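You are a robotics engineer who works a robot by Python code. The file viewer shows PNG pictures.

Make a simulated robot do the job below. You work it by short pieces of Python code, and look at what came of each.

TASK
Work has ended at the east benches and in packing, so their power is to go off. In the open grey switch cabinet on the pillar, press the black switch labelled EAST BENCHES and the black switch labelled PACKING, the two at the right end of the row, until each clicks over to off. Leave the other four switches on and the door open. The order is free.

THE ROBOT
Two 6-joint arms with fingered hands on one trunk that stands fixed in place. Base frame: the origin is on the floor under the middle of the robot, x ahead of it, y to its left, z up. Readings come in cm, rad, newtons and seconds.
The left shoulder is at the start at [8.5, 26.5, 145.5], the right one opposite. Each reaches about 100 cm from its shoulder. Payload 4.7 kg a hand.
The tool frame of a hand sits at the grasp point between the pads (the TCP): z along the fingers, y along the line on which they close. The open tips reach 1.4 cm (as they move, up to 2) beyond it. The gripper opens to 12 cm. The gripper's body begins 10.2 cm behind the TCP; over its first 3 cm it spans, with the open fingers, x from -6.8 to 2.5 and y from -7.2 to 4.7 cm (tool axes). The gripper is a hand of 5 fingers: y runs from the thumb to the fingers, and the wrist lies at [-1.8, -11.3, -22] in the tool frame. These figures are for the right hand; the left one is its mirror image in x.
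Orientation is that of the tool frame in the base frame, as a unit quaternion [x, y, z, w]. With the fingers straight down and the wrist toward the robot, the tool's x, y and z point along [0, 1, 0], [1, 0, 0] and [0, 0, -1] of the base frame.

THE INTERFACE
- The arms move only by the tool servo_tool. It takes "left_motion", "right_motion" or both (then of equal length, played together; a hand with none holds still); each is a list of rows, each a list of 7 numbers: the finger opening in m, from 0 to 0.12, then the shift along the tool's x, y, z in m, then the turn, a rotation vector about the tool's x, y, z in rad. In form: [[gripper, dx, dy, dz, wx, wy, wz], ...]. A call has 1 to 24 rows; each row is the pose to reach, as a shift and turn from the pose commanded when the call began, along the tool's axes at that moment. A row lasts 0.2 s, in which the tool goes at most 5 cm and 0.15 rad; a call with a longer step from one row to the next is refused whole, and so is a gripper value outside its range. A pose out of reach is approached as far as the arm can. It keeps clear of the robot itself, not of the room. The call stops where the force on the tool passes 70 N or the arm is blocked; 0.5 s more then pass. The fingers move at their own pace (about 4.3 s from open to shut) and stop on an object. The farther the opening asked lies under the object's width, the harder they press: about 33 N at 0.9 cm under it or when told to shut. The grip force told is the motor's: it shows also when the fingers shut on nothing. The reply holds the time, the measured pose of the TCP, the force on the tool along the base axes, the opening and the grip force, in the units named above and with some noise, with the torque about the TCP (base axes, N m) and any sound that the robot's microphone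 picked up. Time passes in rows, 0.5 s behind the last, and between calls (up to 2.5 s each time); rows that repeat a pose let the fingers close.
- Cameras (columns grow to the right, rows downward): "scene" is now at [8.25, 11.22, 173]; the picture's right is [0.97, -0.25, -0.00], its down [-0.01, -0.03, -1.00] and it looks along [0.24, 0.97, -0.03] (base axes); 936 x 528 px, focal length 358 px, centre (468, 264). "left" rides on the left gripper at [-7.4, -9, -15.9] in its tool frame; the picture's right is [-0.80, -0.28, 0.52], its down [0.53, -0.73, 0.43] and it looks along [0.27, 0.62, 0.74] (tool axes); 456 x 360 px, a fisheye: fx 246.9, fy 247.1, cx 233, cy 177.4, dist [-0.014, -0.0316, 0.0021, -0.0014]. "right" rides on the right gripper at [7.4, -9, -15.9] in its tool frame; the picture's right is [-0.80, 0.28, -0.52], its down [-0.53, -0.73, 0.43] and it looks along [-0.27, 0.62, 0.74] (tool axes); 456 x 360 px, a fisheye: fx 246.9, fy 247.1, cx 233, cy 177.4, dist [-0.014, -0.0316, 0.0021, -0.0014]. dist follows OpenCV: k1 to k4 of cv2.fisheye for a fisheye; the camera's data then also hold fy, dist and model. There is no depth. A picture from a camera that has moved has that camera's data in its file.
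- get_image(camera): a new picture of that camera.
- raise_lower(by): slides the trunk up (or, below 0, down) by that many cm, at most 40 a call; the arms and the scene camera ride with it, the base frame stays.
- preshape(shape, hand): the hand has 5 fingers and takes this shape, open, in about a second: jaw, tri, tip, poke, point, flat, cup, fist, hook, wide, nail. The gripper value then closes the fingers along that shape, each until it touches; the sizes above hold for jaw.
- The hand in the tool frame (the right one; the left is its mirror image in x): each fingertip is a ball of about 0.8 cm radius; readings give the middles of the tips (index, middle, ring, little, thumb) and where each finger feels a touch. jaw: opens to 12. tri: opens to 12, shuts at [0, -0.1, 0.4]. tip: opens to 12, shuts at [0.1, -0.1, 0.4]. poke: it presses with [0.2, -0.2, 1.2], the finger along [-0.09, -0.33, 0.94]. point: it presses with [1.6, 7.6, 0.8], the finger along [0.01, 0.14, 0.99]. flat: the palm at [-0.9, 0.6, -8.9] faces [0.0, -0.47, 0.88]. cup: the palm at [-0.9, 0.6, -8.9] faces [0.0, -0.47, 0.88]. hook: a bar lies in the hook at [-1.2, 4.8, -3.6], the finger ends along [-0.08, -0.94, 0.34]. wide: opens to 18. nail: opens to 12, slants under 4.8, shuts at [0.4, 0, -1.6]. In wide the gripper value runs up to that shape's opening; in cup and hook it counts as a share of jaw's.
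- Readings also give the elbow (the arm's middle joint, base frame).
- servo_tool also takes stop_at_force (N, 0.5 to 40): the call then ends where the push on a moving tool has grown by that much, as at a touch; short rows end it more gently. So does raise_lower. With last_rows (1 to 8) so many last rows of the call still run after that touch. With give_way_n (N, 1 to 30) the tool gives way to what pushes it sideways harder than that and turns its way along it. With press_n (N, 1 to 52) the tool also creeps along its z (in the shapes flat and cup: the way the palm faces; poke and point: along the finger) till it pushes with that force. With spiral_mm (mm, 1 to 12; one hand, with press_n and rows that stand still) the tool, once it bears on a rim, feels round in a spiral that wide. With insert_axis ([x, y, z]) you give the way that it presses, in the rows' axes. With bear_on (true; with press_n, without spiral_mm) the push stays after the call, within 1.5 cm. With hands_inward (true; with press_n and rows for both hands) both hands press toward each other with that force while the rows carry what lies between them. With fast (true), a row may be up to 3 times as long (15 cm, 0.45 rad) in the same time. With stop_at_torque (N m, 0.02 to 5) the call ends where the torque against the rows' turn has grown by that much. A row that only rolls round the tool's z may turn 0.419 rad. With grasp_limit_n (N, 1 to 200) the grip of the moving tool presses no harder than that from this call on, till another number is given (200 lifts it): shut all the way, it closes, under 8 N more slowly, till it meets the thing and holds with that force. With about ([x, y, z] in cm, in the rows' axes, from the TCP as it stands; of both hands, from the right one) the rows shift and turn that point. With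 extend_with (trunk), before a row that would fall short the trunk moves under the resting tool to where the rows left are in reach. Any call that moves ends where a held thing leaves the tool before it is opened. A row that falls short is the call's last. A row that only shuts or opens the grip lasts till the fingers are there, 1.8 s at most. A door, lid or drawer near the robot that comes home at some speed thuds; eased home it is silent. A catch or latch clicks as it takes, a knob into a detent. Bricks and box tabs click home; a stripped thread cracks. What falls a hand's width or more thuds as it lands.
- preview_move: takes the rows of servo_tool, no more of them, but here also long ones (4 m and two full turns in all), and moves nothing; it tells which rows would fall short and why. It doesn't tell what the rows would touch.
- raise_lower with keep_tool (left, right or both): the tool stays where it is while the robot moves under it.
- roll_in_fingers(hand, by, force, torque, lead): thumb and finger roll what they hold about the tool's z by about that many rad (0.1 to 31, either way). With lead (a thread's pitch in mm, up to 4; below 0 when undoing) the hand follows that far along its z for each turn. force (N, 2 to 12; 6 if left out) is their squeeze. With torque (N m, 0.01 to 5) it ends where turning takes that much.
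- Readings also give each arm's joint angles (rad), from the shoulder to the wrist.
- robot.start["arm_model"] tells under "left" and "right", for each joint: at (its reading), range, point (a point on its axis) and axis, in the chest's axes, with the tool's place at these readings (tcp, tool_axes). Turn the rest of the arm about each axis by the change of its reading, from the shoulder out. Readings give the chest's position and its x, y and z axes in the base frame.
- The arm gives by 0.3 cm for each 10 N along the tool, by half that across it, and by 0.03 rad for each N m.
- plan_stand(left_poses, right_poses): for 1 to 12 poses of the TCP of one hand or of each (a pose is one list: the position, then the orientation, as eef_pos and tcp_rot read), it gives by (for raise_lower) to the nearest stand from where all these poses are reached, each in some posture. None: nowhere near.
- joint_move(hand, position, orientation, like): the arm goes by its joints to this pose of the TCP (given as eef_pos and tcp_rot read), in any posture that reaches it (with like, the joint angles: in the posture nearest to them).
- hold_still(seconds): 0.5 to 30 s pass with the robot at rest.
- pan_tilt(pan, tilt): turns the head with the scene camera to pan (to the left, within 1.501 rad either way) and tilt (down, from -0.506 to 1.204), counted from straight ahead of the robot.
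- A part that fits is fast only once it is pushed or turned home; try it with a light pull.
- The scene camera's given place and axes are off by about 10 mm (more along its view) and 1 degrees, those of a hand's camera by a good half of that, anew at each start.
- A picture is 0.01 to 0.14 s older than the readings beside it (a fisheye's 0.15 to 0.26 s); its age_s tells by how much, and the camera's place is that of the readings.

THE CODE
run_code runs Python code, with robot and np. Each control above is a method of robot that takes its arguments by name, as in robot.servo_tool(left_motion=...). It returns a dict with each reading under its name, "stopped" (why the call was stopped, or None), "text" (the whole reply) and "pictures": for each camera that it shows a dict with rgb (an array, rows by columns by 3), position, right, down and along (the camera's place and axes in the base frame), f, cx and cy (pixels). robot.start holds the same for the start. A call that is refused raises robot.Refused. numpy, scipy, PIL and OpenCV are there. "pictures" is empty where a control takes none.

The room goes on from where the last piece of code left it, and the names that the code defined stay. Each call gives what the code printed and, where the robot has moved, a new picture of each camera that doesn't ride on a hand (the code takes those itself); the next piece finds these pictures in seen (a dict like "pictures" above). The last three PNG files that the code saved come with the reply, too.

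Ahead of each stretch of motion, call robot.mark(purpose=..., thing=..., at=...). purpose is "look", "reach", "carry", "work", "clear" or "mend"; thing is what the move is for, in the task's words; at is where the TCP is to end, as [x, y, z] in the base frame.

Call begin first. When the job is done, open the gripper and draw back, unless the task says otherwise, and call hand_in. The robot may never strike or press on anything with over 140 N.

Request:
begin()

```text
The code runs in /workdir/runs/start0.
time_s: 0.0
left_eef_pos: [33.86, 48.68, 170.66]
left_tcp_rot: [0.707, 0.707, -0.001, 0.001]
left_wrist_force: [-0.9, 0.7, 0.2]
left_torque: [0.0, 0.02, -0.04]
left_opening: 11.97
left_finger_force: 0.0
left_shape: jaw
left_fingertips: [[-0.72, 6.8, 0.39], [1.27, 6.83, 0.52], [3.27, 6.98, -0.01], [5.08, 6.77, -2.18], [0.02, -6.93, 0.27]]
left_joint angles: [0.745, 2.356, 0.0, 1.717, 2.297, -1.546, 0.309]
left_elbow: [-2.52, 57.57, 172.6]
right_eef_pos: [70.36, 10.03, 170.81]
right_tcp_rot: [0.707, 0.707, -0.001, 0.0]
right_wrist_force: [-0.3, -0.2, 1.2]
right_torque: [-0.01, 0.03, 0.01]
right_opening: 11.94
right_finger_force: 0.0
right_shape: jaw
right_fingertips: [[0.73, 6.77, 0.49], [-1.28, 6.8, 0.45], [-3.27, 6.94, -0.04], [-5.13, 6.7, -2.21], [0.05, -6.93, 0.34]]
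right_joint angles: [2.178, 0.044, 0.0, 0.466, 0.227, -1.906, 0.525]
right_elbow: [40.75, -7.42, 170.2]
trunk travel left (down, up): [-92.6, 1.4]
chest position: [0.44, 0.36, 144.89]
chest axes: [[1.0, -0.0002, -0.003], [0.0002, 1.0, -0.0027], [0.003, 0.0027, 1.0]]
head pan, tilt: [1.323, 0.03]
at 0 s; pictures: scene
```

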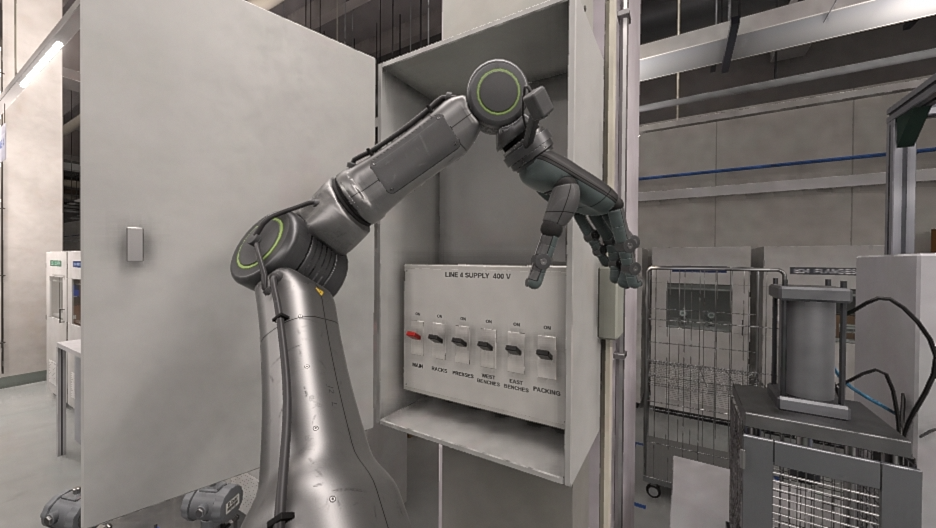

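```python
import json
from PIL import Image
print({k:(v if k not in('pictures',) else None) for k,v in robot.start.items() if k!='text'})
def info(p): print({k:(np.round(v,4).tolist() if isinstance(v,(np.ndarray,list)) else v) for k,v in p.items() if k!='rgb'})
S0=robot.get_image(camera='scene')['pictures']['scene']; info(S0)
L0=robot.get_image(camera='left')['pictures']['left']; info(L0)
R0=robot.get_image(camera='right')['pictures']['right']; info(R0)
Image.fromarray(S0['rgb']).crop((390,250,590,450)).resize((1200,1200),Image.LANCZOS).save('a.png')
Image.fromarray(L0['rgb']).resize((912,720),Image.LANCZOS).save('b.png')
Image.fromarray(R0['rgb']).resize((912,720),Image.LANCZOS).save('c.png')
```

```text
{'stopped': None, 'time_s': 0.0, 'left_eef_pos': [33.86, 48.68, 170.66], 'left_tcp_rot': [0.707, 0.707, -0.001, 0.001], 'left_wrist_force': [-0.9, 0.7, 0.2], 'left_torque': [0.0, 0.02, -0.04], 'left_opening': 11.97, 'left_finger_force': 0.0, 'left_shape': 'jaw', 'left_fingertips': [[-0.72, 6.8, 0.39], [1.27, 6.83, 0.52], [3.27, 6.98, -0.01], [5.08, 6.77, -2.18], [0.02, -6.93, 0.27]], 'left_joint angles': [0.745, 2.356, 0.0, 1.717, 2.297, -1.546, 0.309], 'left_elbow': [-2.52, 57.57, 172.6], 'right_eef_pos': [70.36, 10.03, 170.81], 'right_tcp_rot': [0.707, 0.707, -0.001, 0.0], 'right_wrist_force': [-0.3, -0.2, 1.2], 'right_torque': [-0.01, 0.03, 0.01], 'right_opening': 11.94, 'right_finger_force': 0.0, 'right_shape': 'jaw', 'right_fingertips': [[0.73, 6.77, 0.49], [-1.28, 6.8, 0.45], [-3.27, 6.94, -0.04], [-5.13, 6.7, -2.21], [0.05, -6.93, 0.34]], 'right_joint angles': [2.178, 0.044, 0.0, 0.466, 0.227, -1.906, 0.525], 'right_elbow': [40.75, -7.42, 170.2], 'trunk travel left (down, up)': [-92.6, 1.4], 'chest position': [0.44, 0.36, 144.89], 'chest axes': [[1.0, -0.0002, -0.003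], [0.0002, 1.0, -0.0027], [0.003, 0.0027, 1.0]], 'head pan, tilt': [1.323, 0.03], 'pictures': None, 'arm_model': {'left': {'at': [0.74595, 2.35585, 0.0, 1.71723, 2.29616, -1.54619, 0.30962], 'range': [[-1.15192, 2.96706], [-0.40143, 2.56563], [0.0, 0.0], [0.03491, 2.51327], [-2.86234, 2.86234], [-2.00713, 2.00713], [-3.00197, 3.00197]], 'point': [[6.56, 18.74, 0.1], [8.08, 26.12, 0.69], [4.0, 35.63, 8.25], [-3.14, 57.16, 27.97], [4.24, 56.23, 35.98], [21.33, 49.39, 48.33], [24.67, 49.41, 43.96]], 'axis': [[0.0009, -0.9546, -0.2981], [0.7325, -0.2023, 0.65], [0.0, 0.0, 0.0], [0.6018, 0.6387, -0.4795], [-0.7711, 0.3084, -0.557], [-0.2437, -0.9512, -0.1893], [-0.607, -0.0026, 0.7947]], 'slides': [False, False, False, False, False, False, False], 'tcp': [32.81, 47.69, 26.36], 'tool_axes': [[0.0016, 1.0, 0.0045], [1.0, -0.0016, 0.0065], [0.0065, 0.0045, -1.0]]}, 'right': {'at': [2.17765, 0.04276, 0.0, 0.46635, 0.22777, -1.90642, 0.52482], 'range': [[-1.15192, 2.96706], [-0.40143, 2.56563], [0.0, 0.0], [0.03491, 2.51327], [-2.86234, 2.86234], [-2.00713, 2.00713], [-3.00197, 3.00197]], 'point': [[6.56, -19.51, 0.0], [8.39, -26.04, 3.34], [18.55, -20.86, 9.17], [40.39, -7.98, 25.31], [47.91, -3.18, 31.63], [57.91, 7.23, 48.45], [61.24, 7.25, 44.08]], 'axis': [[-0.0009, -0.9561, 0.293], [0.5726, -0.2407, -0.7837], [0.0, 0.0, 0.0], [0.2077, -0.8822, 0.4227], [0.4509, 0.4698, 0.759], [0.3983, -0.8668, 0.2999], [0.6057, 0.003, -0.7957]], 'slides': [False, False, False, False, False, False, False], 'tcp': [69.36, 9.1, 26.48], 'tool_axes': [[0.0004, 1.0, 0.0041], [1.0, -0.0004, 0.0048], [0.0048, 0.0041, -1.0]]}}}
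{'position': [8.25, 11.22, 173.0], 'right': [0.9695, -0.2451, -0.0023], 'down': [-0.0102, -0.0309, -0.9995], 'along': [0.2449, 0.969, -0.0325], 'f': 357.9, 'cx': 468.0, 'cy': 264.0, 'age_s': 0.121}
{'position': [24.8, 41.24, 186.58], 'right': [-0.281, -0.8033, -0.5251], 'down': [-0.7317, 0.5334, -0.4244], 'along': [0.621, 0.265, -0.7377], 'f': 246.9, 'cx': 233.0, 'cy': 177.4, 'fy': 247.1, 'dist': [-0.014, -0.0316, 0.0021, -0.0014], 'model': 'fisheye', 'age_s': 0.166}
{'position': [61.37, 17.41, 186.71], 'right': [0.2799, -0.8028, 0.5264], 'down': [-0.7337, -0.5325, -0.4222], 'along': [0.6192, -0.268, -0.738], 'f': 246.9, 'cx': 233.0, 'cy': 177.4, 'fy': 247.1, 'dist': [-0.014, -0.0316, 0.0021, -0.0014], 'model': 'fisheye', 'age_s': 0.253}
at 0 s; pictures: a.png, b.png, c.png
```

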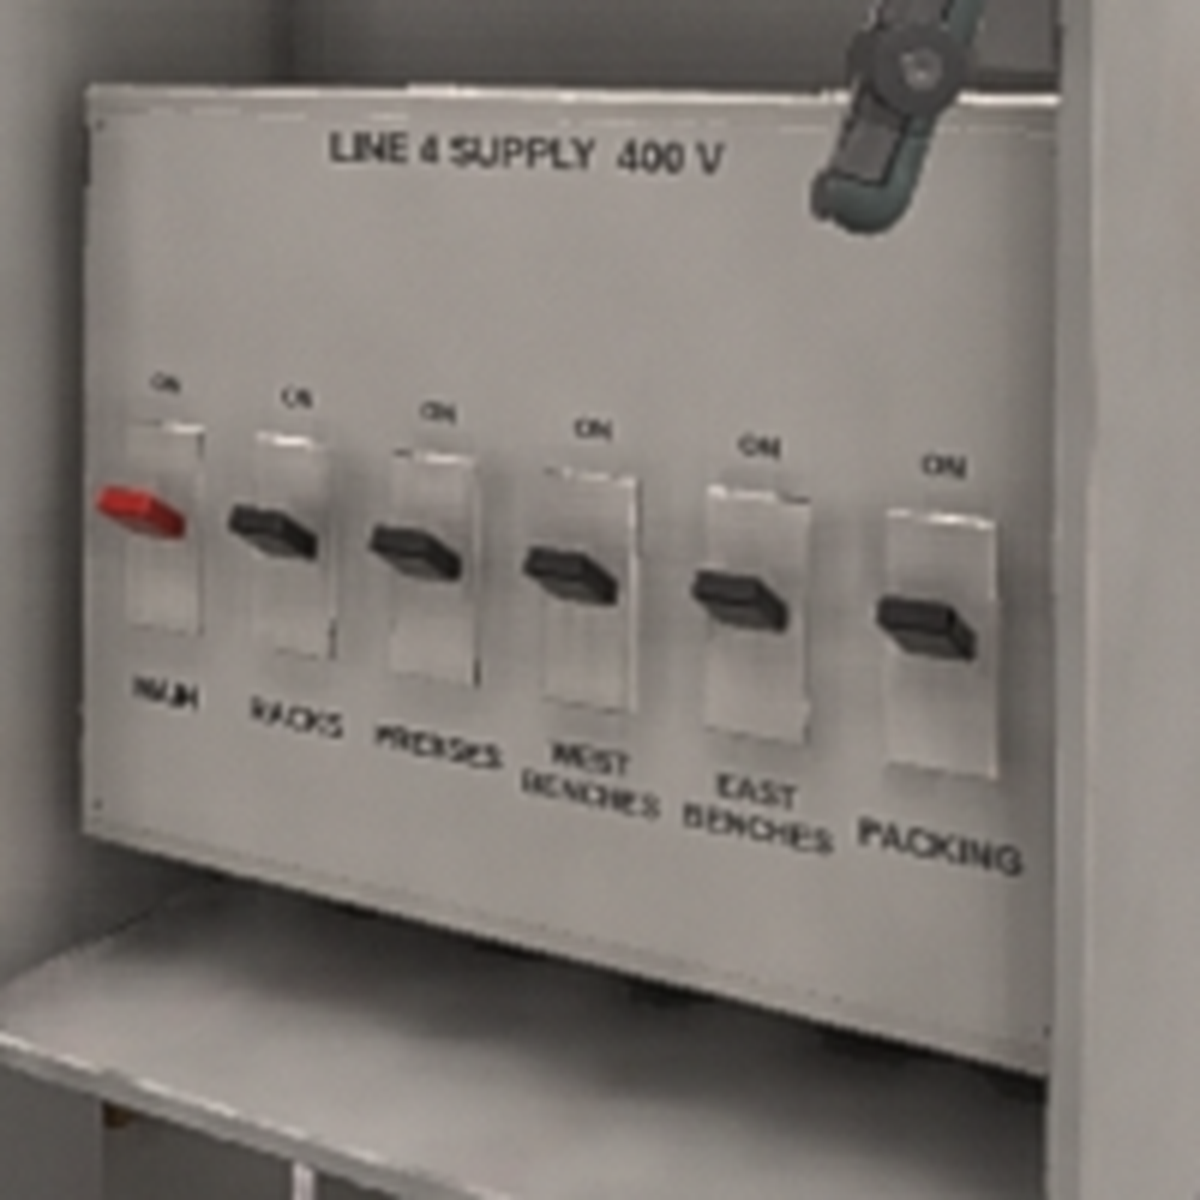

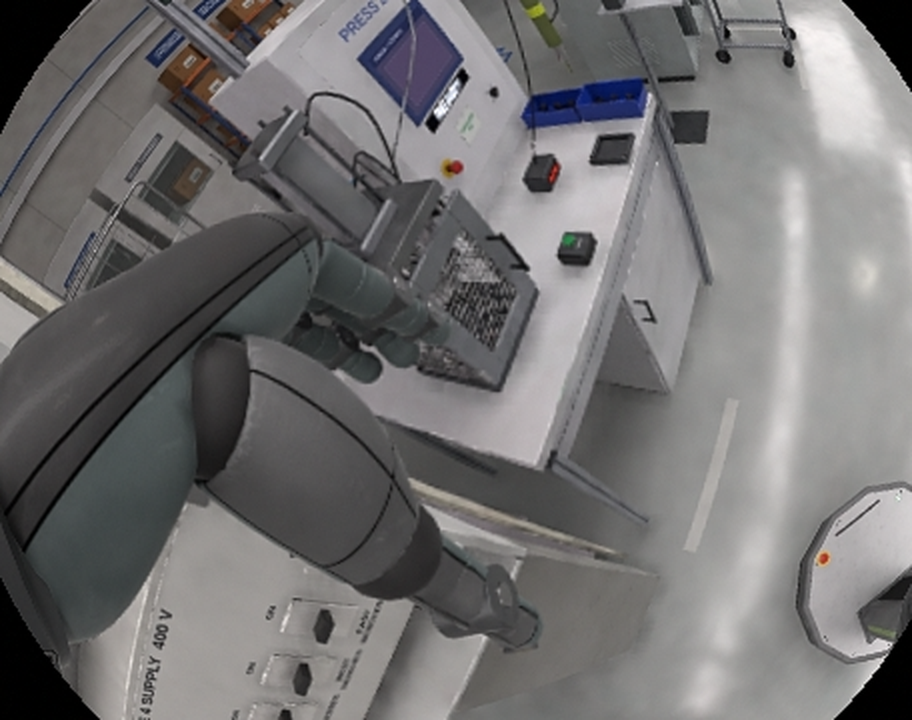

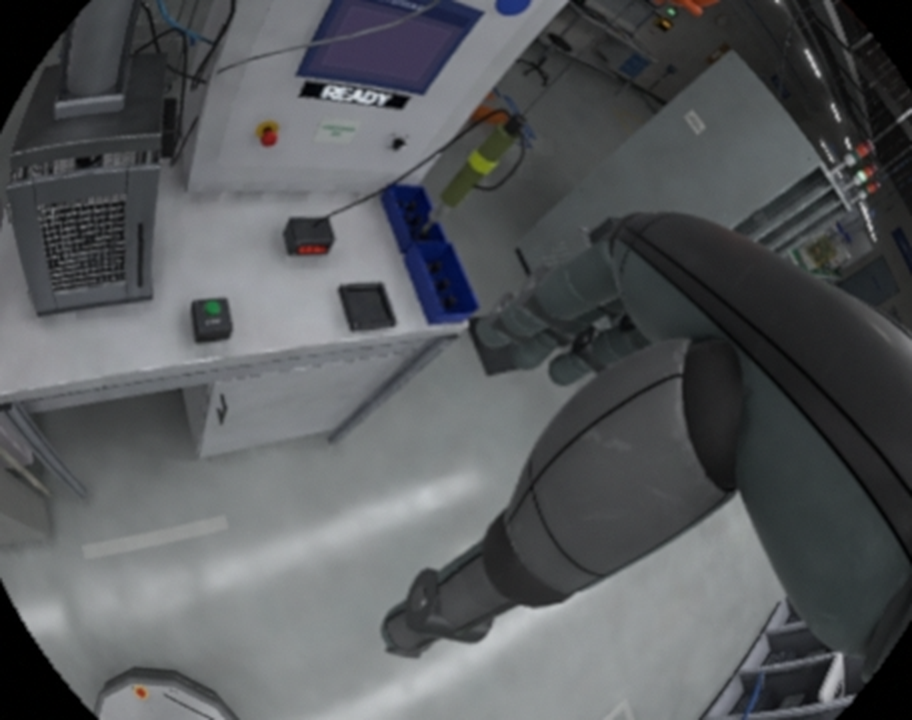

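```python
import cv2
from PIL import ImageDraw
from scipy.spatial.transform import Rotation as Rot
def ray(p,u,v):
    if p.get('model')=='fisheye':
        K=np.array([[p['f'],0,p['cx']],[0,p['fy'],p['cy']],[0,0,1.]])
        xd=(u-p['cx'])/p['f']; yd=(v-p['cy'])/p['fy']; td=np.hypot(xd,yd); k=p['dist']; t=td
        for _ in range(30): t=td/(1+k[0]*t**2+k[1]*t**4+k[2]*t**6+k[3]*t**8)
        d=np.array([xd/td*np.sin(t),yd/td*np.sin(t),np.cos(t)])
    else: d=np.array([(u-p['cx'])/p['f'],(v-p['cy'])/p['f'],1.])
    w=d[0]*np.array(p['right'])+d[1]*np.array(p['down'])+d[2]*np.array(p['along'])
    return np.array(p['position'],float),w/np.linalg.norm(w)
def proj(p,X):
    d=np.array(X,float)-np.array(p['position']); x,y,z=d@np.array(p['right']),d@np.array(p['down']),d@np.array(p['along'])
    if p.get('model')=='fisheye':
        r=np.hypot(x,y); t=np.arctan2(r,z); k=p['dist']; td=t*(1+k[0]*t**2+k[1]*t**4+k[2]*t**6+k[3]*t**8)
        return np.array([p['cx']+p['f']*td*x/r,p['cy']+p['fy']*td*y/r])
    return np.array([p['cx']+p['f']*x/z,p['cy']+p['f']*y/z])
def tri(rays):
    A=np.zeros((3,3));b=np.zeros(3)
    for o,d in rays:
        M=np.eye(3)-np.outer(d,d);A+=M;b+=M@o
    X=np.linalg.solve(A,b)
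    return X,[float(np.linalg.norm(np.cross(X-o,d))) for o,d in rays]
def zoom(p,box,s,name,step=10,pts=()):
    im=Image.fromarray(p['rgb']).crop(box).resize(((box[2]-box[0])*s,(box[3]-box[1])*s),Image.BICUBIC)
    d=ImageDraw.Draw(im)
    for u in range((box[0]//step+1)*step,box[2],step):
        x=(u-box[0]+.5)*s; d.line([x,0,x,8],fill=(255,255,0)); d.text((x+2,8),str(u),fill=(255,255,0))
    for v in range((box[1]//step+1)*step,box[3],step):
        y=(v-box[1]+.5)*s; d.line([0,y,8,y],fill=(255,255,0)); d.text((10,y-5),str(v),fill=(255,255,0))
    for q in pts:
        x=(q[0]-box[0]+.5)*s;y=(q[1]-box[1]+.5)*s; d.ellipse([x-3,y-3,x+3,y+3],outline=(0,255,0))
    im.save(name)
def avg(cam,n=6):
    ps=[robot.get_image(camera=cam)['pictures'][cam] for _ in range(n)]
    p=dict(ps[-1]); p['rgb']=np.mean([q['rgb'] for q in ps],0).round().astype(np.uint8); return p
S0=avg('scene'); L0=avg('left')
zoom(L0,(50,240,230,360),6,'a.png')
zoom(S0,(470,310,580,410),10,'b.png')
zoom(S0,(340,0,680,528),2,'c.png',step=50)
```

```text
at 0 s; pictures: a.png, b.png, c.png
```

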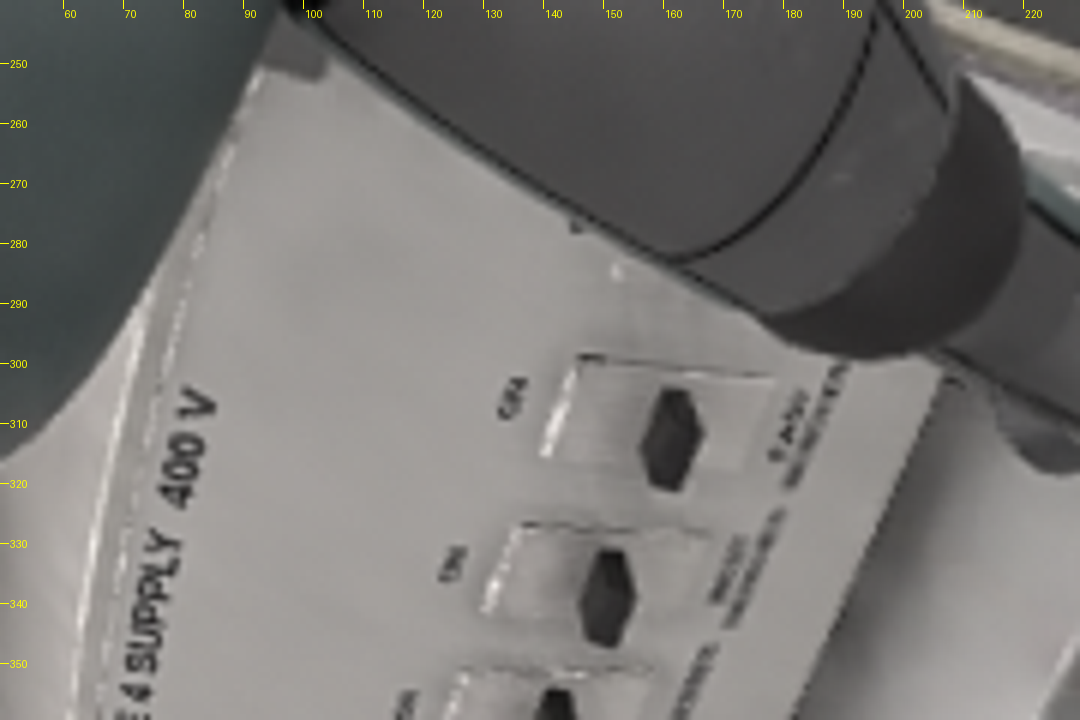

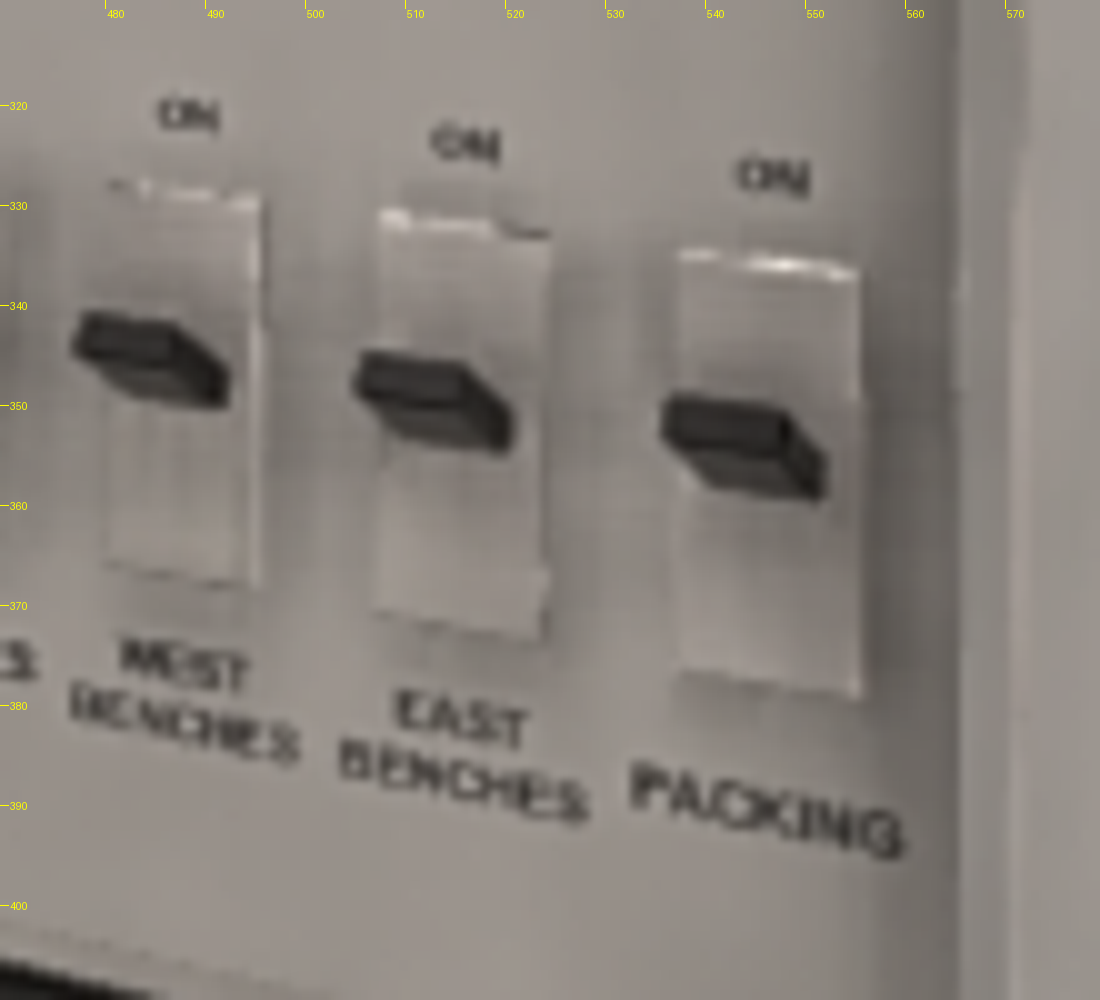

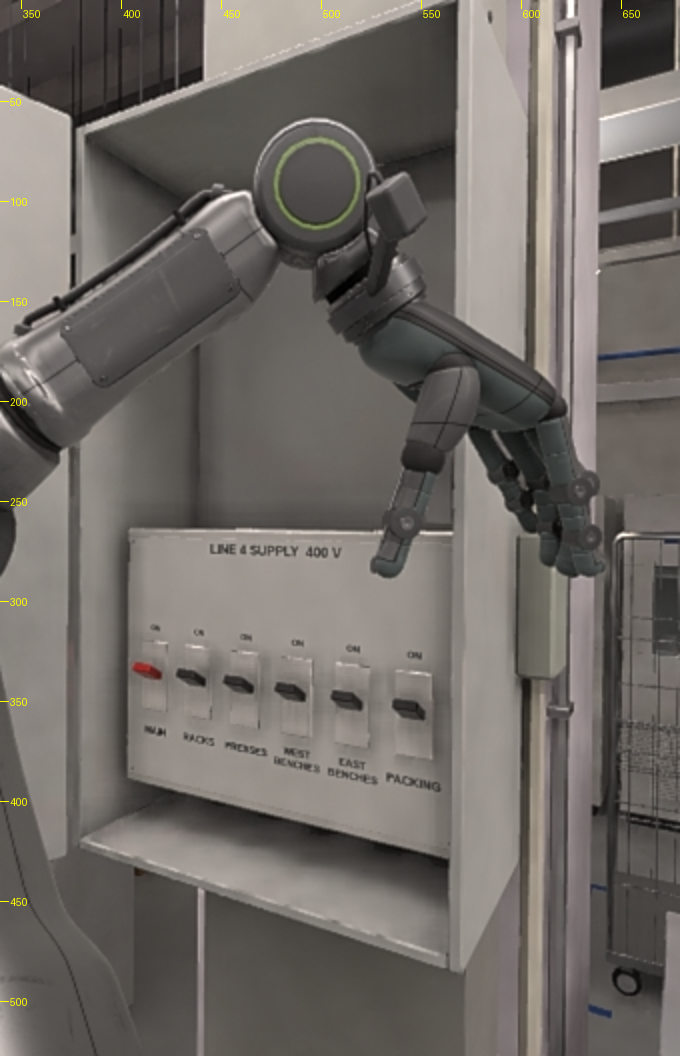

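```python
P={'ON_E':((516,324),(135,306)),'ON_W':((488.4,321),(125,333.5)),'EAST':((515.7,381.3),(181,310.5)),'WEST':((488,376),(171,334.5)),'V':((507.8,275.8),(82.5,306.5)),'400':((497.3,275.3),(79.5,318.5)),
'levE':((510.8,347.5),(161,313)),'levW':((482.4,343.5),(151,339.5))}
for k,(a,b) in P.items():
    X,e=tri([ray(S0,*a),ray(L0,*b)]); print(k,X.round(2),np.round(e,2))
# horizontal directions from horizontal edges
def hdir(p,a,b):
    n=np.cross(ray(p,*a)[1],ray(p,*b)[1]); d=np.cross(n,[0,0,1]); d/=np.linalg.norm(d); return d.round(3), np.degrees(np.arctan2(d[1],d[0]))
print('bottom front',hdir(S0,(380.5,421.5),(565,483)))
print('panel bottom',hdir(S0,(404,388),(564,429)))
print('top front',hdir(S0,(379,63.5),(553,0)))
print('right side bottom',hdir(S0,(571,485),(598,433)))
print('door top',hdir(S0,(375,57),(245,0)))
print('door bottom',hdir(S0,(374,428),(81,527)))
def vp(p,l1,l2):
    n1=np.cross(ray(p,*l1[0])[1],ray(p,*l1[1])[1]);n2=np.cross(ray(p,*l2[0])[1],ray(p,*l2[1])[1]);d=np.cross(n1,n2);d/=np.linalg.norm(d);return d.round(3), np.degrees(np.arctan2(d[1],d[0]))
print(vp(S0,((380.5,421.5),(565,483)),((379,63.5),(553,0))))
print(vp(S0,((375,57),(245,0)),((374,428),(81,527))))
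```

```text
ON_E [ 35.55  77.94 158.52] [0.52 0.52]
ON_W [ 31.02  82.85 158.44] [0.27 0.27]
EAST [ 35.1  76.9 147.3] [0.52 0.52]
WEST [ 30.65  81.62 147.15] [0.36 0.36]
V [ 34.89  81.3  168.  ] [0.37 0.37]
400 [ 33.02  83.04 168.05] [0.23 0.23]
levE [ 33.77  75.69 154.43] [0.7 0.7]
levW [ 29.25  80.36 154.32] [0.55 0.55]
bottom front (array([-0.702,  0.712,  0.   ]), np.float64(134.59669696839254))
panel bottom (array([-0.701,  0.714,  0.   ]), np.float64(134.4760356746261))
top front (array([ 0.712, -0.702,  0.   ]), np.float64(-44.58373802437397))
right side bottom (array([-0.722, -0.692,  0.   ]), np.float64(-136.22165028071552))
door top (array([-0.853, -0.521,  0.   ]), np.float64(-148.59065211029832))
door bottom (array([ 0.901,  0.433, -0.   ]), np.float64(25.68369134171231))
(array([ 0.707, -0.707, -0.005]), np.float64(-44.980869695174725))
(array([-0.876, -0.481,  0.028]), np.float64(-151.25465048251118))
at 0 s; pictures: none, as the robot has not moved
```

```python
N=np.array([1,1,0])/2**.5; Rr=np.array([1,-1,0])/2**.5; Z=np.array([0,0,1.])
def cab(X): X=np.array(X); return np.array([X@Rr,X@N,X[2]])
def base(c): return c[0]*Rr+c[1]*N+c[2]*Z
def hit(p,uv,nrm,d):
    o,w=ray(p,*uv); return o+w*(d-o@nrm)/(w@nrm)
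for k,uv in dict(pTL=(404,264),pBL=(404,388),ON1=(417.3,313.5),ON2=(439,316),ON3=(462.6,318.3),ON4=(488.4,321),ON5=(516,324),ON6=(546.8,327.3)).items(): print(k,cab(hit(S0,uv,N,80.3)).round(1))
rl=cab(hit(S0,(404,388),N,80.3))[0]-0.5
fl=cab(hit(S0,(380.5,421.5),Rr,rl));print('front left bottom',fl)
print('front right bottom',cab(hit(S0,(565,483),N,fl[1])),cab(hit(S0,(571,485),N,fl[1])),'top left',cab(hit(S0,(379,63.5),N,fl[1])))
print('door far bottom',cab(hit(S0,(81,527),Z,fl[2]-1)),cab(hit(S0,(374,428),Z,fl[2]-1)))
st=robot.start
M=st['arm_model']['left']; CP=np.array(st['chest position']); CA=np.array(st['chest axes']).T
def fk(q,dz=0):
    Rm=np.eye(3);t=np.zeros(3);pts=[]
    for i in range(7):
        p=np.array(M['point'][i]);a=np.array(M['axis'][i])
        pts.append(Rm@p+t)
        if np.linalg.norm(a)>0:
            Ri=Rot.from_rotvec(a/np.linalg.norm(a)*(q[i]-M['at'][i])).as_matrix()
            t=t+Rm@(p-Ri@p);Rm=Rm@Ri
    T=Rm@np.array(M['tcp'])+t; A=Rm@np.array(M['tool_axes']).T
    return CA@T+CP+[0,0,dz],CA@A,[CA@p+CP+[0,0,dz] for p in pts]
q0=np.array(st['left_joint angles'])
print(fk(q0)[0],fk(q0)[1].round(3),fk(q0)[2][3])
from scipy.optimize import least_squares
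idx=[0,1,3,4,5,6]; lo=np.array(M['range'])[idx,0];hi=np.array(M['range'])[idx,1]
def ik(T,A,qs,dz=0):
    def f(x):
        q=np.zeros(7);q[idx]=x;t,a,_=fk(q,dz)
        return np.r_[t-T,30*Rot.from_matrix(a@A.T).as_rotvec()]
    s=least_squares(f,np.clip(np.array(qs)[idx],lo+1e-4,hi-1e-4),bounds=(lo,hi));q=np.zeros(7);q[idx]=s.x;return q,np.linalg.norm(s.fun)
def ori(pitch,yaw=0,roll=0):
    A=np.column_stack([-Rr,Z,N])
    return Rot.from_rotvec(Z*np.radians(yaw)).as_matrix()@A@Rot.from_rotvec([np.radians(pitch),0,0]).as_matrix()@Rot.from_rotvec([0,0,np.radians(roll)]).as_matrix()
for nm,tip in (('point',np.array([-1.6,7.5,0])),('poke',np.array([-.27,0.06,.45]))):
  for pitch in (10,25,40,55):
    for yaw in (0,15):
      for r in (-30,-23.5):
        A=ori(pitch,yaw);T=base([r,78,156])-A@tip
        q,e=ik(T,A,q0);_,_,pts=fk(q)
        print(nm,pitch,yaw,r,q.round(2),round(e,2),'elb',cab(pts[3]).round(),'wr',cab(pts[5]).round())
```

```text
pTL [-59.9  80.3 170.2]
pBL [-60.2  80.3 139.7]
ON1 [-55.9  80.3 158.5]
ON2 [-49.5  80.3 158.5]
ON3 [-43.2  80.3 158.5]
ON4 [-36.8  80.3 158.5]
ON5 [-30.6  80.3 158.5]
ON6 [-24.2  80.3 158.6]
front left bottom [-60.67732224  72.73662502 134.37809907]
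front right bottom [-18.37407227  72.73662502 134.18169741] [-17.37087975  72.73662502 134.17703988] top left [-60.00626506  72.73662502 214.66687279]
door far bottom [-76.21126137  28.44116612 133.37809907] [-61.21247368  71.23193075 133.37809907]
[ 33.34913266  48.10694144 171.0083068 ] [[ 0.002  1.     0.003]
 [ 1.    -0.002  0.001]
 [ 0.001  0.003 -1.   ]] [ -2.59407645  57.58936306 172.72690476]
point 10 0 -30 [-0.89  1.75  0.    2.21 -0.92 -2.01  2.34] 12.4 elb [-46.  51. 153.] wr [-26.  57. 128.]
point 10 0 -23.5 [-0.7   1.77  0.    2.39 -0.81 -2.01  2.1 ] 9.07 elb [-45.  52. 153.] wr [-19.  55. 133.]
point 10 15 -30 [-0.59  1.62  0.    2.31 -0.82 -2.01  1.89] 10.42 elb [-47.  51. 147.] wr [-19.  57. 132.]
point 10 15 -23.5 [-0.41  1.61  0.    2.44 -0.74 -2.01  1.68] 6.31 elb [-46.  52. 146.] wr [-15.  55. 136.]
point 25 0 -30 [-0.76  1.72  0.    2.44 -0.74 -2.01  2.1 ] 16.63 elb [-46.  51. 151.] wr [-20.  52. 132.]
point 25 0 -23.5 [-0.52  1.81  0.    2.51 -0.48 -2.01  1.99] 12.67 elb [-43.  54. 154.] wr [-15.  53. 138.]
point 25 15 -30 [-0.44  1.63  0.    2.42 -0.56 -2.01  1.77] 14.1 elb [-46.  52. 147.] wr [-15.  56. 136.]
point 25 15 -23.5 [-0.24  1.66  0.    2.49 -0.39 -2.01  1.65] 9.81 elb [-44.  54. 148.] wr [-12.  55. 141.]
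point 40 0 -30 [-0.14  2.01  0.    2.51  0.34 -2.01  1.97] 20.19 elb [-39.  54. 163.] wr [ -9.  54. 149.]
point 40 0 -23.5 [ 0.14  1.94  0.    2.51  0.48 -2.01  1.76] 15.26 elb [-40.  54. 161.] wr [ -8.  53. 155.]
point 40 15 -30 [-0.09  2.18  0.    2.49  0.67 -2.01  2.13] 15.3 elb [-36.  52. 169.] wr [ -7.  53. 153.]
point 40 15 -23.5 [ 0.02  2.12  0.    2.51  0.65 -2.01  2.02] 9.82 elb [-37.  52. 167.] wr [ -7.  52. 155.]
point 55 0 -30 [ 0.47  2.03  0.    2.42  1.03 -2.01  1.57] 20.35 elb [-40.  51. 165.] wr [ -7.  51. 166.]
point 55 0 -23.5 [ 0.5   1.99  0.    2.49  1.   -2.01  1.61] 15.06 elb [-40.  52. 163.] wr [ -8.  49. 164.]
point 55 15 -30 [ 0.31  2.11  0.    2.39  1.02 -2.01  1.77] 15.29 elb [-39.  50. 167.] wr [ -7.  53. 164.]
point 55 15 -23.5 [ 0.37  2.07  0.    2.45  1.01 -2.01  1.79] 9.8 elb [-40.  51. 166.] wr [ -7.  51. 163.]
poke 10 0 -30 [-0.57  1.79  0.    2.28 -0.74 -2.01  2.08] 16.15 elb [-44.  53. 153.] wr [-17.  60. 135.]
poke 10 0 -23.5 [-0.36  1.83  0.    2.43 -0.57 -2.01  1.9 ] 11.84 elb [-42.  54. 155.] wr [-12.  57. 141.]
poke 10 15 -30 [-0.28  1.72  0.    2.29 -0.6  -2.01  1.71] 13.16 elb [-43.  54. 151.] wr [-13.  61. 141.]
poke 10 15 -23.5 [-0.13  1.71  0.    2.4  -0.51 -2.01  1.57] 8.38 elb [-42.  55. 151.] wr [-10.  58. 144.]
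poke 25 0 -30 [-0.18  1.89  0.    2.42 -0.13 -2.01  1.86] 18.75 elb [-41.  55. 158.] wr [-10.  57. 147.]
poke 25 0 -23.5 [-0.02  1.92  0.    2.5   0.03 -2.01  1.79] 13.71 elb [-40.  54. 160.] wr [ -8.  54. 151.]
poke 25 15 -30 [-0.05  1.97  0.    2.3   0.15 -2.01  1.79] 14.7 elb [-39.  54. 161.] wr [ -8.  60. 153.]
poke 25 15 -23.5 [ 0.02  2.    0.    2.39  0.22 -2.01  1.8 ] 9.45 elb [-39.  53. 163.] wr [ -8.  57. 154.]
poke 40 0 -30 [ 0.41  1.92  0.    2.33  0.59 -2.    1.46] 19.32 elb [-40.  54. 161.] wr [ -7.  56. 164.]
poke 40 0 -23.5 [ 0.4   1.92  0.    2.39  0.59 -1.95  1.52] 14.25 elb [-40.  54. 161.] wr [ -7.  54. 163.]
poke 40 15 -30 [ 0.28  1.99  0.    2.24  0.59 -2.01  1.58] 14.68 elb [-40.  53. 163.] wr [ -7.  59. 163.]
poke 40 15 -23.5 [ 0.31  1.98  0.    2.34  0.59 -2.01  1.62] 9.47 elb [-40.  53. 163.] wr [ -7.  56. 162.]
poke 55 0 -30 [ 0.7   1.92  0.    1.82  1.02 -1.86  0.91] 17.35 elb [-40.  53. 162.] wr [-15.  63. 180.]
poke 55 0 -23.5 [ 0.62  1.92  0.    2.06  0.98 -1.85  1.17] 13.02 elb [-40.  54. 161.] wr [-10.  59. 174.]
poke 55 15 -30 [ 0.57  1.93  0.    1.99  0.87 -2.01  1.22] 13.66 elb [-40.  54. 162.] wr [-11.  62. 174.]
poke 55 15 -23.5 [ 0.55  1.92  0.    2.14  0.88 -2.    1.36] 8.92 elb [-40.  54. 161.] wr [ -9.  59. 171.]
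at 0 s; pictures: none, as the robot has not moved
```

```python
import time
t0=time.time()
tips={'point':np.array([-1.6,7.5,0]),'poke':np.array([-.27,0.06,.45])}
res=[]
for nm in ('point','poke'):
  tip=tips[nm]
  for dz in (0,-15,-25,-35):
    for pitch in (10,25,40):
      for yaw in (0,15,30,45):
        A=ori(pitch,yaw);T=base([-30.6,78,154])-A@tip
        q,e=ik(T,A,[0.3,1.8,0,2.2,0.8,-1.6,1.0],dz)
        if e<0.05:
            _,_,pts=fk(q,dz)
            mg=min((q[idx]-lo).min(),(hi-q[idx]).min())
            print(nm,dz,pitch,yaw,q.round(2),'mg',round(mg,2),'elb',cab(pts[3]).round(),'wr',cab(pts[5]).round())
print(time.time()-t0)
```

```text
point -35 40 30 [ 0.89  2.17  0.    1.86  0.76 -1.88  0.93] mg 0.12 elb [-43.  45. 133.] wr [-19.  51. 154.]
point -35 40 45 [ 0.48  2.44  0.    1.77  0.92 -1.85  1.28] mg 0.12 elb [-38.  39. 142.] wr [-12.  55. 154.]
poke -25 40 45 [ 0.56  2.22  0.    1.8   0.69 -1.93  1.18] mg 0.07 elb [-41.  45. 145.] wr [-15.  59. 160.]
poke -35 25 30 [ 0.91  2.06  0.    1.79  0.44 -1.68  0.81] mg 0.33 elb [-42.  49. 130.] wr [-20.  55. 153.]
poke -35 25 45 [ 0.46  2.37  0.    1.7   0.58 -1.72  1.19] mg 0.2 elb [-39.  41. 140.] wr [-14.  59. 153.]
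poke -35 40 0 [ 1.19  2.04  0.    1.5   1.03 -1.51  0.42] mg 0.5 elb [-43.  48. 129.] wr [-33.  53. 160.]
poke -35 40 15 [ 0.86  2.24  0.    1.56  0.99 -1.47  0.74] mg 0.33 elb [-44.  42. 134.] wr [-26.  54. 160.]
poke -35 40 30 [ 0.58  2.4   0.    1.55  0.96 -1.53  0.99] mg 0.17 elb [-40.  39. 140.] wr [-20.  56. 160.]
poke -35 40 45 [ 0.33  2.53  0.    1.46  0.98 -1.62  1.17] mg 0.04 elb [-35.  38. 145.] wr [-15.  59. 160.]
3.0147979259490967
at 0 s; pictures: none, as the robot has not moved
```

```python
t0=time.time()
seeds=[[1.1,2.0,0,1.6,0.9,-1.5,0.5],[1.2,1.0,0,2.2,0.2,-1.3,0.3],[0.3,1.0,0,2.3,-0.8,-1.3,1.0]]
out=[]
for nm in ('point','poke'):
  tip=tips[nm]
  for dz in (0,-20,-30,-40,-50):
    for pitch in (0,15,30,45):
      for yaw in (0,20):
       for roll in (-45,0,45):
        A=ori(pitch,yaw,roll);T=base([-30.6,78,154])-A@tip
        for sd in seeds:
          q,e=ik(T,A,sd,dz)
          if e<0.05:
            _,_,pts=fk(q,dz)
            mg=min((q[idx]-lo).min(),(hi-q[idx]).min())
            if mg>0.15: print(nm,dz,'p',pitch,'y',yaw,'r',roll,q.round(2),'mg',round(mg,2),'elb',cab(pts[3]).round(),'wr',cab(pts[5]).round())
            break
print(time.time()-t0)
```

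```text
point -40 p 15 y 20 r -45 [ 0.44  2.35  0.    1.83  0.58 -1.84  2.04] mg 0.17 elb [-39.  42. 135.] wr [-12.  58. 145.]
point -40 p 30 y 0 r -45 [ 0.8   2.29  0.    1.77  0.9  -1.68  1.63] mg 0.28 elb [-43.  41. 131.] wr [-20.  51. 151.]
point -40 p 30 y 0 r 45 [ 1.4   2.04  0.    1.19  1.44 -1.49 -0.7 ] mg 0.52 elb [-44.  48. 123.] wr [-46.  53. 156.]
point -40 p 30 y 20 r 45 [ 1.35  2.04  0.    1.49  1.1  -1.57 -0.36] mg 0.43 elb [-44.  48. 124.] wr [-37.  50. 156.]
point -40 p 45 y 0 r 0 [ 1.15  2.17  0.    1.51  1.19 -1.57  0.44] mg 0.4 elb [-45.  44. 126.] wr [-34.  49. 156.]
point -40 p 45 y 0 r 45 [ 0.69  2.38  0.    0.78  2.1  -1.38 -0.81] mg 0.19 elb [-42.  39. 134.] wr [-46.  55. 162.]
point -40 p 45 y 20 r 0 [ 0.79  2.38  0.    1.6   1.12 -1.57  0.83] mg 0.19 elb [-43.  38. 133.] wr [-24.  50. 156.]
point -40 p 45 y 20 r 45 [ 0.81  2.39  0.    1.16  1.64 -1.38 -0.3 ] mg 0.18 elb [-43.  37. 133.] wr [-37.  51. 162.]
point -50 p 0 y 0 r -45 [ 1.22  1.75  0.    1.79  0.08 -1.56  1.35] mg 0.45 elb [-36.  57. 110.] wr [-20.  56. 138.]
point -50 p 0 y 20 r -45 [ 1.39  1.4   0.    1.7  -0.53 -1.55  1.  ] mg 0.45 elb [-24.  65. 108.] wr [-13.  61. 138.]
point -50 p 15 y 0 r -45 [ 0.65  2.4   0.    1.62  0.79 -1.4   1.79] mg 0.16 elb [-41.  38. 125.] wr [-20.  53. 145.]
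point -50 p 15 y 0 r 45 [ 0.95  2.27  0.    0.99  1.92 -0.98 -0.93] mg 0.29 elb [-45.  41. 119.] wr [-46.  54. 149.]
point -50 p 15 y 20 r -45 [ 1.66  1.23  0.    1.6  -0.66 -1.68  0.66] mg 0.32 elb [-16.  65. 113.] wr [-12.  58. 145.]
point -50 p 15 y 20 r 0 [ 1.1   2.03  0.    1.72  0.46 -1.43  0.64] mg 0.53 elb [-43.  49. 114.] wr [-25.  52. 142.]
point -50 p 15 y 20 r 45 [ 0.99  2.29  0.    1.32  1.31 -1.05 -0.41] mg 0.28 elb [-45.  40. 119.] wr [-37.  50. 149.]
point -50 p 30 y 0 r 0 [ 0.97  2.3   0.    1.4   1.22 -1.18  0.48] mg 0.26 elb [-45.  39. 120.] wr [-34.  49. 149.]
point -50 p 30 y 20 r -45 [ 1.91  1.09  0.    1.39 -0.86 -1.76  0.45] mg 0.24 elb [-10.  62. 119.] wr [-11.  56. 151.]
point -50 p 45 y 20 r -45 [ 2.14  0.99  0.    1.07 -1.06 -1.81  0.38] mg 0.19 elb [ -8.  57. 126.] wr [-11.  57. 158.]
point -50 p 45 y 20 r 45 [ 2.65  1.19  0.    0.71 -0.36 -1.86 -1.08] mg 0.15 elb [-22.  48. 133.] wr [-37.  51. 162.]
poke -30 p 45 y 0 r -45 [ 0.81  2.22  0.    1.59  0.99 -1.75  1.39] mg 0.26 elb [-43.  43. 139.] wr [-24.  55. 163.]
poke -30 p 45 y 0 r 45 [ 1.24  2.01  0.    1.26  1.49 -1.58 -0.48] mg 0.43 elb [-43.  49. 134.] wr [-40.  57. 165.]
poke -30 p 45 y 20 r 0 [ 0.94  2.11  0.    1.66  0.86 -1.7   0.75] mg 0.3 elb [-43.  47. 136.] wr [-24.  55. 162.]
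poke -30 p 45 y 20 r 45 [ 1.04  2.12  0.    1.44  1.3  -1.52 -0.13] mg 0.45 elb [-44.  46. 136.] wr [-32.  55. 165.]
poke -40 p 0 y 20 r -45 [ 1.01  1.8   0.    1.83 -0.19 -1.73  1.4 ] mg 0.28 elb [-38.  56. 120.] wr [-17.  59. 144.]
poke -40 p 15 y 0 r -45 [ 1.17  1.92  0.    1.73  0.39 -1.67  1.31] mg 0.34 elb [-41.  52. 123.] wr [-24.  54. 151.]
poke -40 p 15 y 20 r -45 [ 0.51  2.38  0.    1.65  0.59 -1.7   1.88] mg 0.19 elb [-39.  40. 135.] wr [-16.  58. 151.]
poke -40 p 30 y 0 r -45 [ 0.68  2.39  0.    1.48  0.99 -1.45  1.51] mg 0.18 elb [-42.  38. 134.] wr [-24.  54. 157.]
poke -40 p 30 y 0 r 0 [ 1.11  2.11  0.    1.49  1.02 -1.3   0.47] mg 0.45 elb [-44.  46. 125.] wr [-33.  53. 155.]
poke -40 p 30 y 0 r 45 [ 0.85  2.29  0.    1.1   1.87 -1.1  -0.66] mg 0.28 elb [-44.  41. 130.] wr [-40.  55. 160.]
poke -40 p 30 y 20 r 0 [ 0.74  2.33  0.    1.55  0.87 -1.35  0.86] mg 0.24 elb [-43.  40. 132.] wr [-24.  54. 155.]
poke -40 p 30 y 20 r 45 [ 0.77  2.35  0.    1.31  1.46 -1.12 -0.21] mg 0.21 elb [-43.  39. 132.] wr [-32.  53. 160.]
poke -50 p 0 y 0 r -45 [ 1.6   1.55  0.    1.59 -0.04 -1.45  0.95] mg 0.56 elb [-29.  61. 113.] wr [-24.  56. 144.]
poke -50 p 0 y 0 r 45 [ 1.02  2.18  0.    1.2   1.71 -0.72 -0.83] mg 0.38 elb [-44.  44. 117.] wr [-40.  56. 147.]
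poke -50 p 0 y 20 r 0 [ 0.87  2.16  0.    1.59  0.31 -1.07  0.91] mg 0.41 elb [-43.  45. 118.] wr [-25.  56. 143.]
poke -50 p 0 y 20 r 45 [ 0.89  2.26  0.    1.39  1.09 -0.78 -0.28] mg 0.31 elb [-44.  41. 119.] wr [-32.  54. 147.]
poke -50 p 15 y 0 r 0 [ 0.83  2.31  0.    1.33  1.07 -0.84  0.61] mg 0.25 elb [-44.  40. 121.] wr [-33.  53. 149.]
poke -50 p 15 y 20 r -45 [ 1.88  1.2   0.    1.38 -0.71 -1.51  0.58] mg 0.49 elb [-15.  62. 118.] wr [-16.  58. 151.]
poke -50 p 30 y 0 r -45 [ 2.18  1.18  0.    1.16 -0.51 -1.68  0.34] mg 0.33 elb [-16.  57. 125.] wr [-24.  54. 157.]
poke -50 p 30 y 0 r 45 [ 2.64  1.25  0.    0.62  0.09 -1.72 -1.19] mg 0.29 elb [-25.  49. 131.] wr [-40.  55. 160.]
poke -50 p 30 y 20 r -45 [ 2.11  1.09  0.    1.11 -0.91 -1.57  0.47] mg 0.43 elb [-11.  58. 125.] wr [-16.  57. 157.]
poke -50 p 30 y 20 r 0 [ 2.12  1.22  0.    1.24 -0.33 -1.61 -0.29] mg 0.4 elb [-17.  58. 124.] wr [-24.  54. 155.]
poke -50 p 30 y 20 r 45 [ 2.4   1.21  0.    0.93 -0.09 -1.73 -1.06] mg 0.28 elb [-19.  53. 129.] wr [-32.  53. 160.]
poke -50 p 45 y 0 r -45 [ 2.45  1.08  0.    0.74 -0.79 -1.65  0.29] mg 0.36 elb [-15.  51. 132.] wr [-24.  55. 163.]
poke -50 p 45 y 0 r 0 [ 2.54  1.17  0.    0.72 -0.33 -1.66 -0.43] mg 0.34 elb [-20.  50. 132.] wr [-33.  54. 162.]
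poke -50 p 45 y 20 r -45 [ 2.4   1.01  0.    0.65 -1.14 -1.59  0.52] mg 0.41 elb [-11.  51. 132.] wr [-17.  59. 163.]
poke -50 p 45 y 20 r 0 [ 2.39  1.1   0.    0.85 -0.61 -1.62 -0.3 ] mg 0.38 elb [-15.  52. 131.] wr [-24.  55. 162.]
21.80645203590393
at 0 s; pictures: none, as the robot has not moved
```

```python
tip=tips['poke']
for dz in (-35,-40):
  for pitch,yaw in ((22,5),(28,5),(28,12)):
    print(dz,pitch,yaw)
    A=ori(pitch,yaw)
    for c in ([-30.6,69,158],[-30.6,78,157],[-30.6,78,151],[-24.2,78,157],[-24.2,78,151],[-24,62,155]):
        q,e=ik(base(c)-A@tip,A,[1.1,2.1,0,1.5,1,-1.3,.5],dz)
        print('  ',c,q.round(2),round(e,2))
A=ori(25,5)
poses=[list(base(c)-A@tip)+list(Rot.from_matrix(A).as_quat()) for c in ([-30.6,69,158],[-30.6,78,157],[-30.6,78,151],[-24.2,78,157],[-24.2,78,151],[-24,62,155])]
r=robot.plan_stand(left_poses=[[float(x) for x in p] for p in poses]); print(r['text'])
```

```text
-35 22 5
   [-30.6, 69, 158] [ 1.5   1.92  0.    1.81  0.72 -1.71  0.4 ] 1.24
   [-30.6, 78, 157] [ 1.3   1.92  0.    1.62  0.7  -1.47  0.44] 2.76
   [-30.6, 78, 151] [ 1.24  1.92  0.    1.69  0.69 -1.58  0.51] 7.0
   [-24.2, 78, 157] [ 1.19  1.92  0.    1.76  0.66 -1.47  0.62] 0.57
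   [-24.2, 78, 151] [ 1.12  1.92  0.    1.85  0.64 -1.58  0.71] 4.39
   [-24, 62, 155] [ 1.3   2.19  0.    2.08  0.94 -1.67  0.82] 0.0
-35 28 5
   [-30.6, 69, 158] [ 1.31  2.11  0.    1.75  0.92 -1.58  0.54] 0.0
   [-30.6, 78, 157] [ 1.31  1.92  0.    1.6   0.74 -1.52  0.41] 0.85
   [-30.6, 78, 151] [ 1.26  1.92  0.    1.65  0.74 -1.62  0.47] 5.16
   [-24.2, 78, 157] [ 0.93  2.17  0.    1.68  0.9  -1.31  0.79] 0.0
   [-24.2, 78, 151] [ 1.15  1.92  0.    1.8   0.71 -1.61  0.66] 2.74
   [-24, 62, 155] [ 1.16  2.34  0.    1.99  1.11 -1.57  0.88] 0.0
-35 28 12
   [-30.6, 69, 158] [ 1.15  2.21  0.    1.77  0.89 -1.56  0.68] 0.0
   [-30.6, 78, 157] [ 1.21  1.97  0.    1.66  0.66 -1.54  0.52] 0.0
   [-30.6, 78, 151] [ 1.2   1.92  0.    1.72  0.62 -1.67  0.55] 4.1
   [-24.2, 78, 157] [ 0.77  2.29  0.    1.69  0.87 -1.32  0.95] 0.0
   [-24.2, 78, 151] [ 1.1   1.92  0.    1.86  0.6  -1.68  0.72] 1.32
   [-24, 62, 155] [ 1.04  2.44  0.    2.    1.08 -1.58  1.  ] 0.0
-40 22 5
   [-30.6, 69, 158] [ 1.12  2.27  0.    1.66  0.99 -1.32  0.63] 0.0
   [-30.6, 78, 157] [ 1.07  2.13  0.    1.54  0.86 -1.22  0.58] 0.0
   [-30.6, 78, 151] [ 1.29  1.92  0.    1.63  0.7  -1.49  0.45] 3.48
   [-24.2, 78, 157] [ 0.79  2.3   0.    1.59  0.92 -1.11  0.87] 0.0
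   [-24.2, 78, 151] [ 1.18  1.92  0.    1.77  0.65 -1.49  0.63] 1.23
   [-24, 62, 155] [ 1.08  2.44  0.    1.9   1.08 -1.39  0.9 ] 0.0
-40 28 5
   [-30.6, 69, 158] [ 0.99  2.39  0.    1.55  1.16 -1.27  0.63] 0.0
   [-30.6, 78, 157] [ 0.87  2.29  0.    1.43  1.07 -1.14  0.62] 0.0
   [-30.6, 78, 151] [ 1.31  1.92  0.    1.61  0.74 -1.54  0.42] 1.58
   [-24.2, 78, 157] [ 0.68  2.4   0.    1.49  1.11 -1.07  0.84] 0.0
   [-24.2, 78, 151] [ 1.02  2.09  0.    1.72  0.84 -1.39  0.74] 0.0
   [-24, 62, 155] [ 0.99  2.52  0.    1.81  1.23 -1.35  0.88] 0.0
-40 28 12
   [-30.6, 69, 158] [ 0.91  2.44  0.    1.58  1.08 -1.32  0.74] 0.0
   [-30.6, 78, 157] [ 0.78  2.34  0.    1.46  0.99 -1.18  0.75] 0.0
   [-30.6, 78, 151] [ 1.25  1.92  0.    1.67  0.62 -1.59  0.49] 0.66
   [-24.2, 78, 157] [ 0.59  2.47  0.    1.5   1.05 -1.13  0.96] 0.0
   [-24.2, 78, 151] [ 0.82  2.24  0.    1.72  0.84 -1.37  0.93] 0.0
   [-24, 62, 155] [ 0.92  2.57  0.    1.83  1.17 -1.41  0.97] 0.44
by: None
at 0 s; pictures: scene
```

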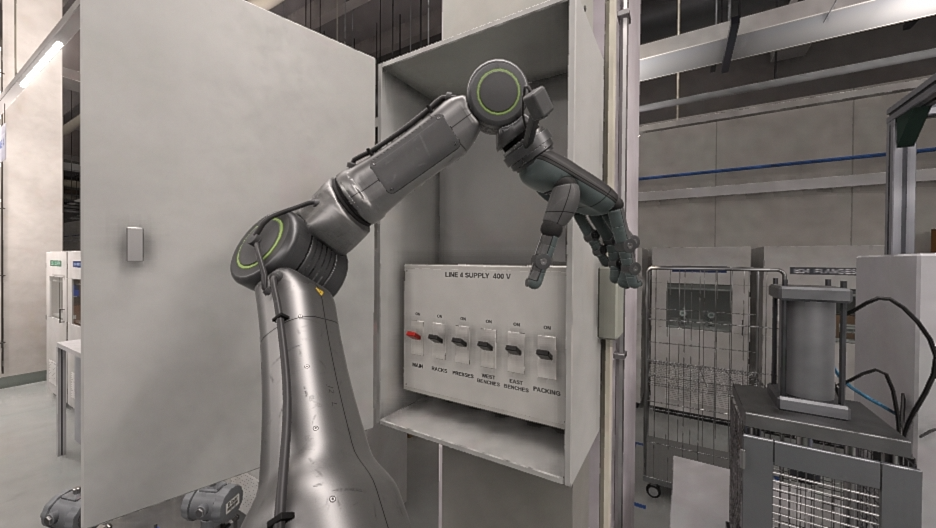

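```python
robot.mark(purpose='reach',thing='switch EAST BENCHES',at=[33.9,48.7,130.7])
r=robot.preshape(shape='poke',hand='left')
r=robot.raise_lower(by=-40); print(r['text'])
S1=avg('scene'); L1=avg('left'); info(S1); info(L1)
zoom(S1,(340,0,680,340),3,'a.png',step=20)
zoom(L1,(0,0,456,360),2,'b.png',step=50)
```

```text
time_s: 7.0
left_eef_pos: [33.68, 48.34, 133.1]
left_tcp_rot: [0.707, 0.707, -0.001, 0.002]
left_wrist_force: [-0.2, -0.2, 0.7]
left_torque: [0.01, -0.05, 0.0]
left_opening: 0.0
left_finger_force: 0.3
left_shape: poke
left_fingertips: [[-0.3, 0.09, 0.34], [1.08, -0.42, -5.6], [2.98, -0.86, -6.59], [4.44, -0.94, -7.32], [-0.72, -0.4, -4.85]]
left_joint angles: [0.764, 2.332, 0.0, 1.738, 2.276, -1.553, 0.333]
left_elbow: [-2.38, 57.98, 134.66]
right_eef_pos: [70.09, 9.95, 133.17]
right_tcp_rot: [0.708, 0.706, 0.001, 0.001]
right_wrist_force: [-0.5, 0.6, 1.0]
right_torque: [0.04, -0.01, 0.0]
right_opening: 11.95
right_finger_force: 0.1
right_shape: jaw
right_fingertips: [[0.73, 6.77, 0.49], [-1.28, 6.8, 0.45], [-3.27, 6.94, -0.04], [-5.13, 6.7, -2.21], [0.05, -6.93, 0.34]]
right_joint angles: [2.149, 0.037, 0.0, 0.518, 0.22, -1.929, 0.532]
right_elbow: [41.57, -7.81, 131.99]
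trunk travel left (down, up): [-55.4, 38.6]
chest position: [0.3, 0.2, 107.64]
chest axes: [[1.0, 0.0, -0.0017], [0.0, 1.0, -0.0019], [0.0017, 0.0019, 1.0]]
head pan, tilt: [1.323, 0.03]
stops so far: 1
stopped: the arm was blocked (arm near the robot's body); the commanded pose is now the measured one
{'position': [7.94, 11.03, 135.83], 'right': [0.9696, -0.2448, -0.0011], 'down': [-0.0088, -0.0301, -0.9995], 'along': [0.2447, 0.9691, -0.0313], 'f': 357.9, 'cx': 468.0, 'cy': 264.0, 'age_s': 0.121}
{'position': [24.52, 40.96, 148.81], 'right': [-0.2794, -0.8033, -0.526], 'down': [-0.731, 0.5332, -0.426], 'along': [0.6226, 0.2655, -0.7362], 'f': 246.9, 'cx': 233.0, 'cy': 177.4, 'fy': 247.1, 'dist': [-0.014, -0.0316, 0.0021, -0.0014], 'model': 'fisheye', 'age_s': 0.166}
at 7 s; pictures: scene, a.png, b.png
```

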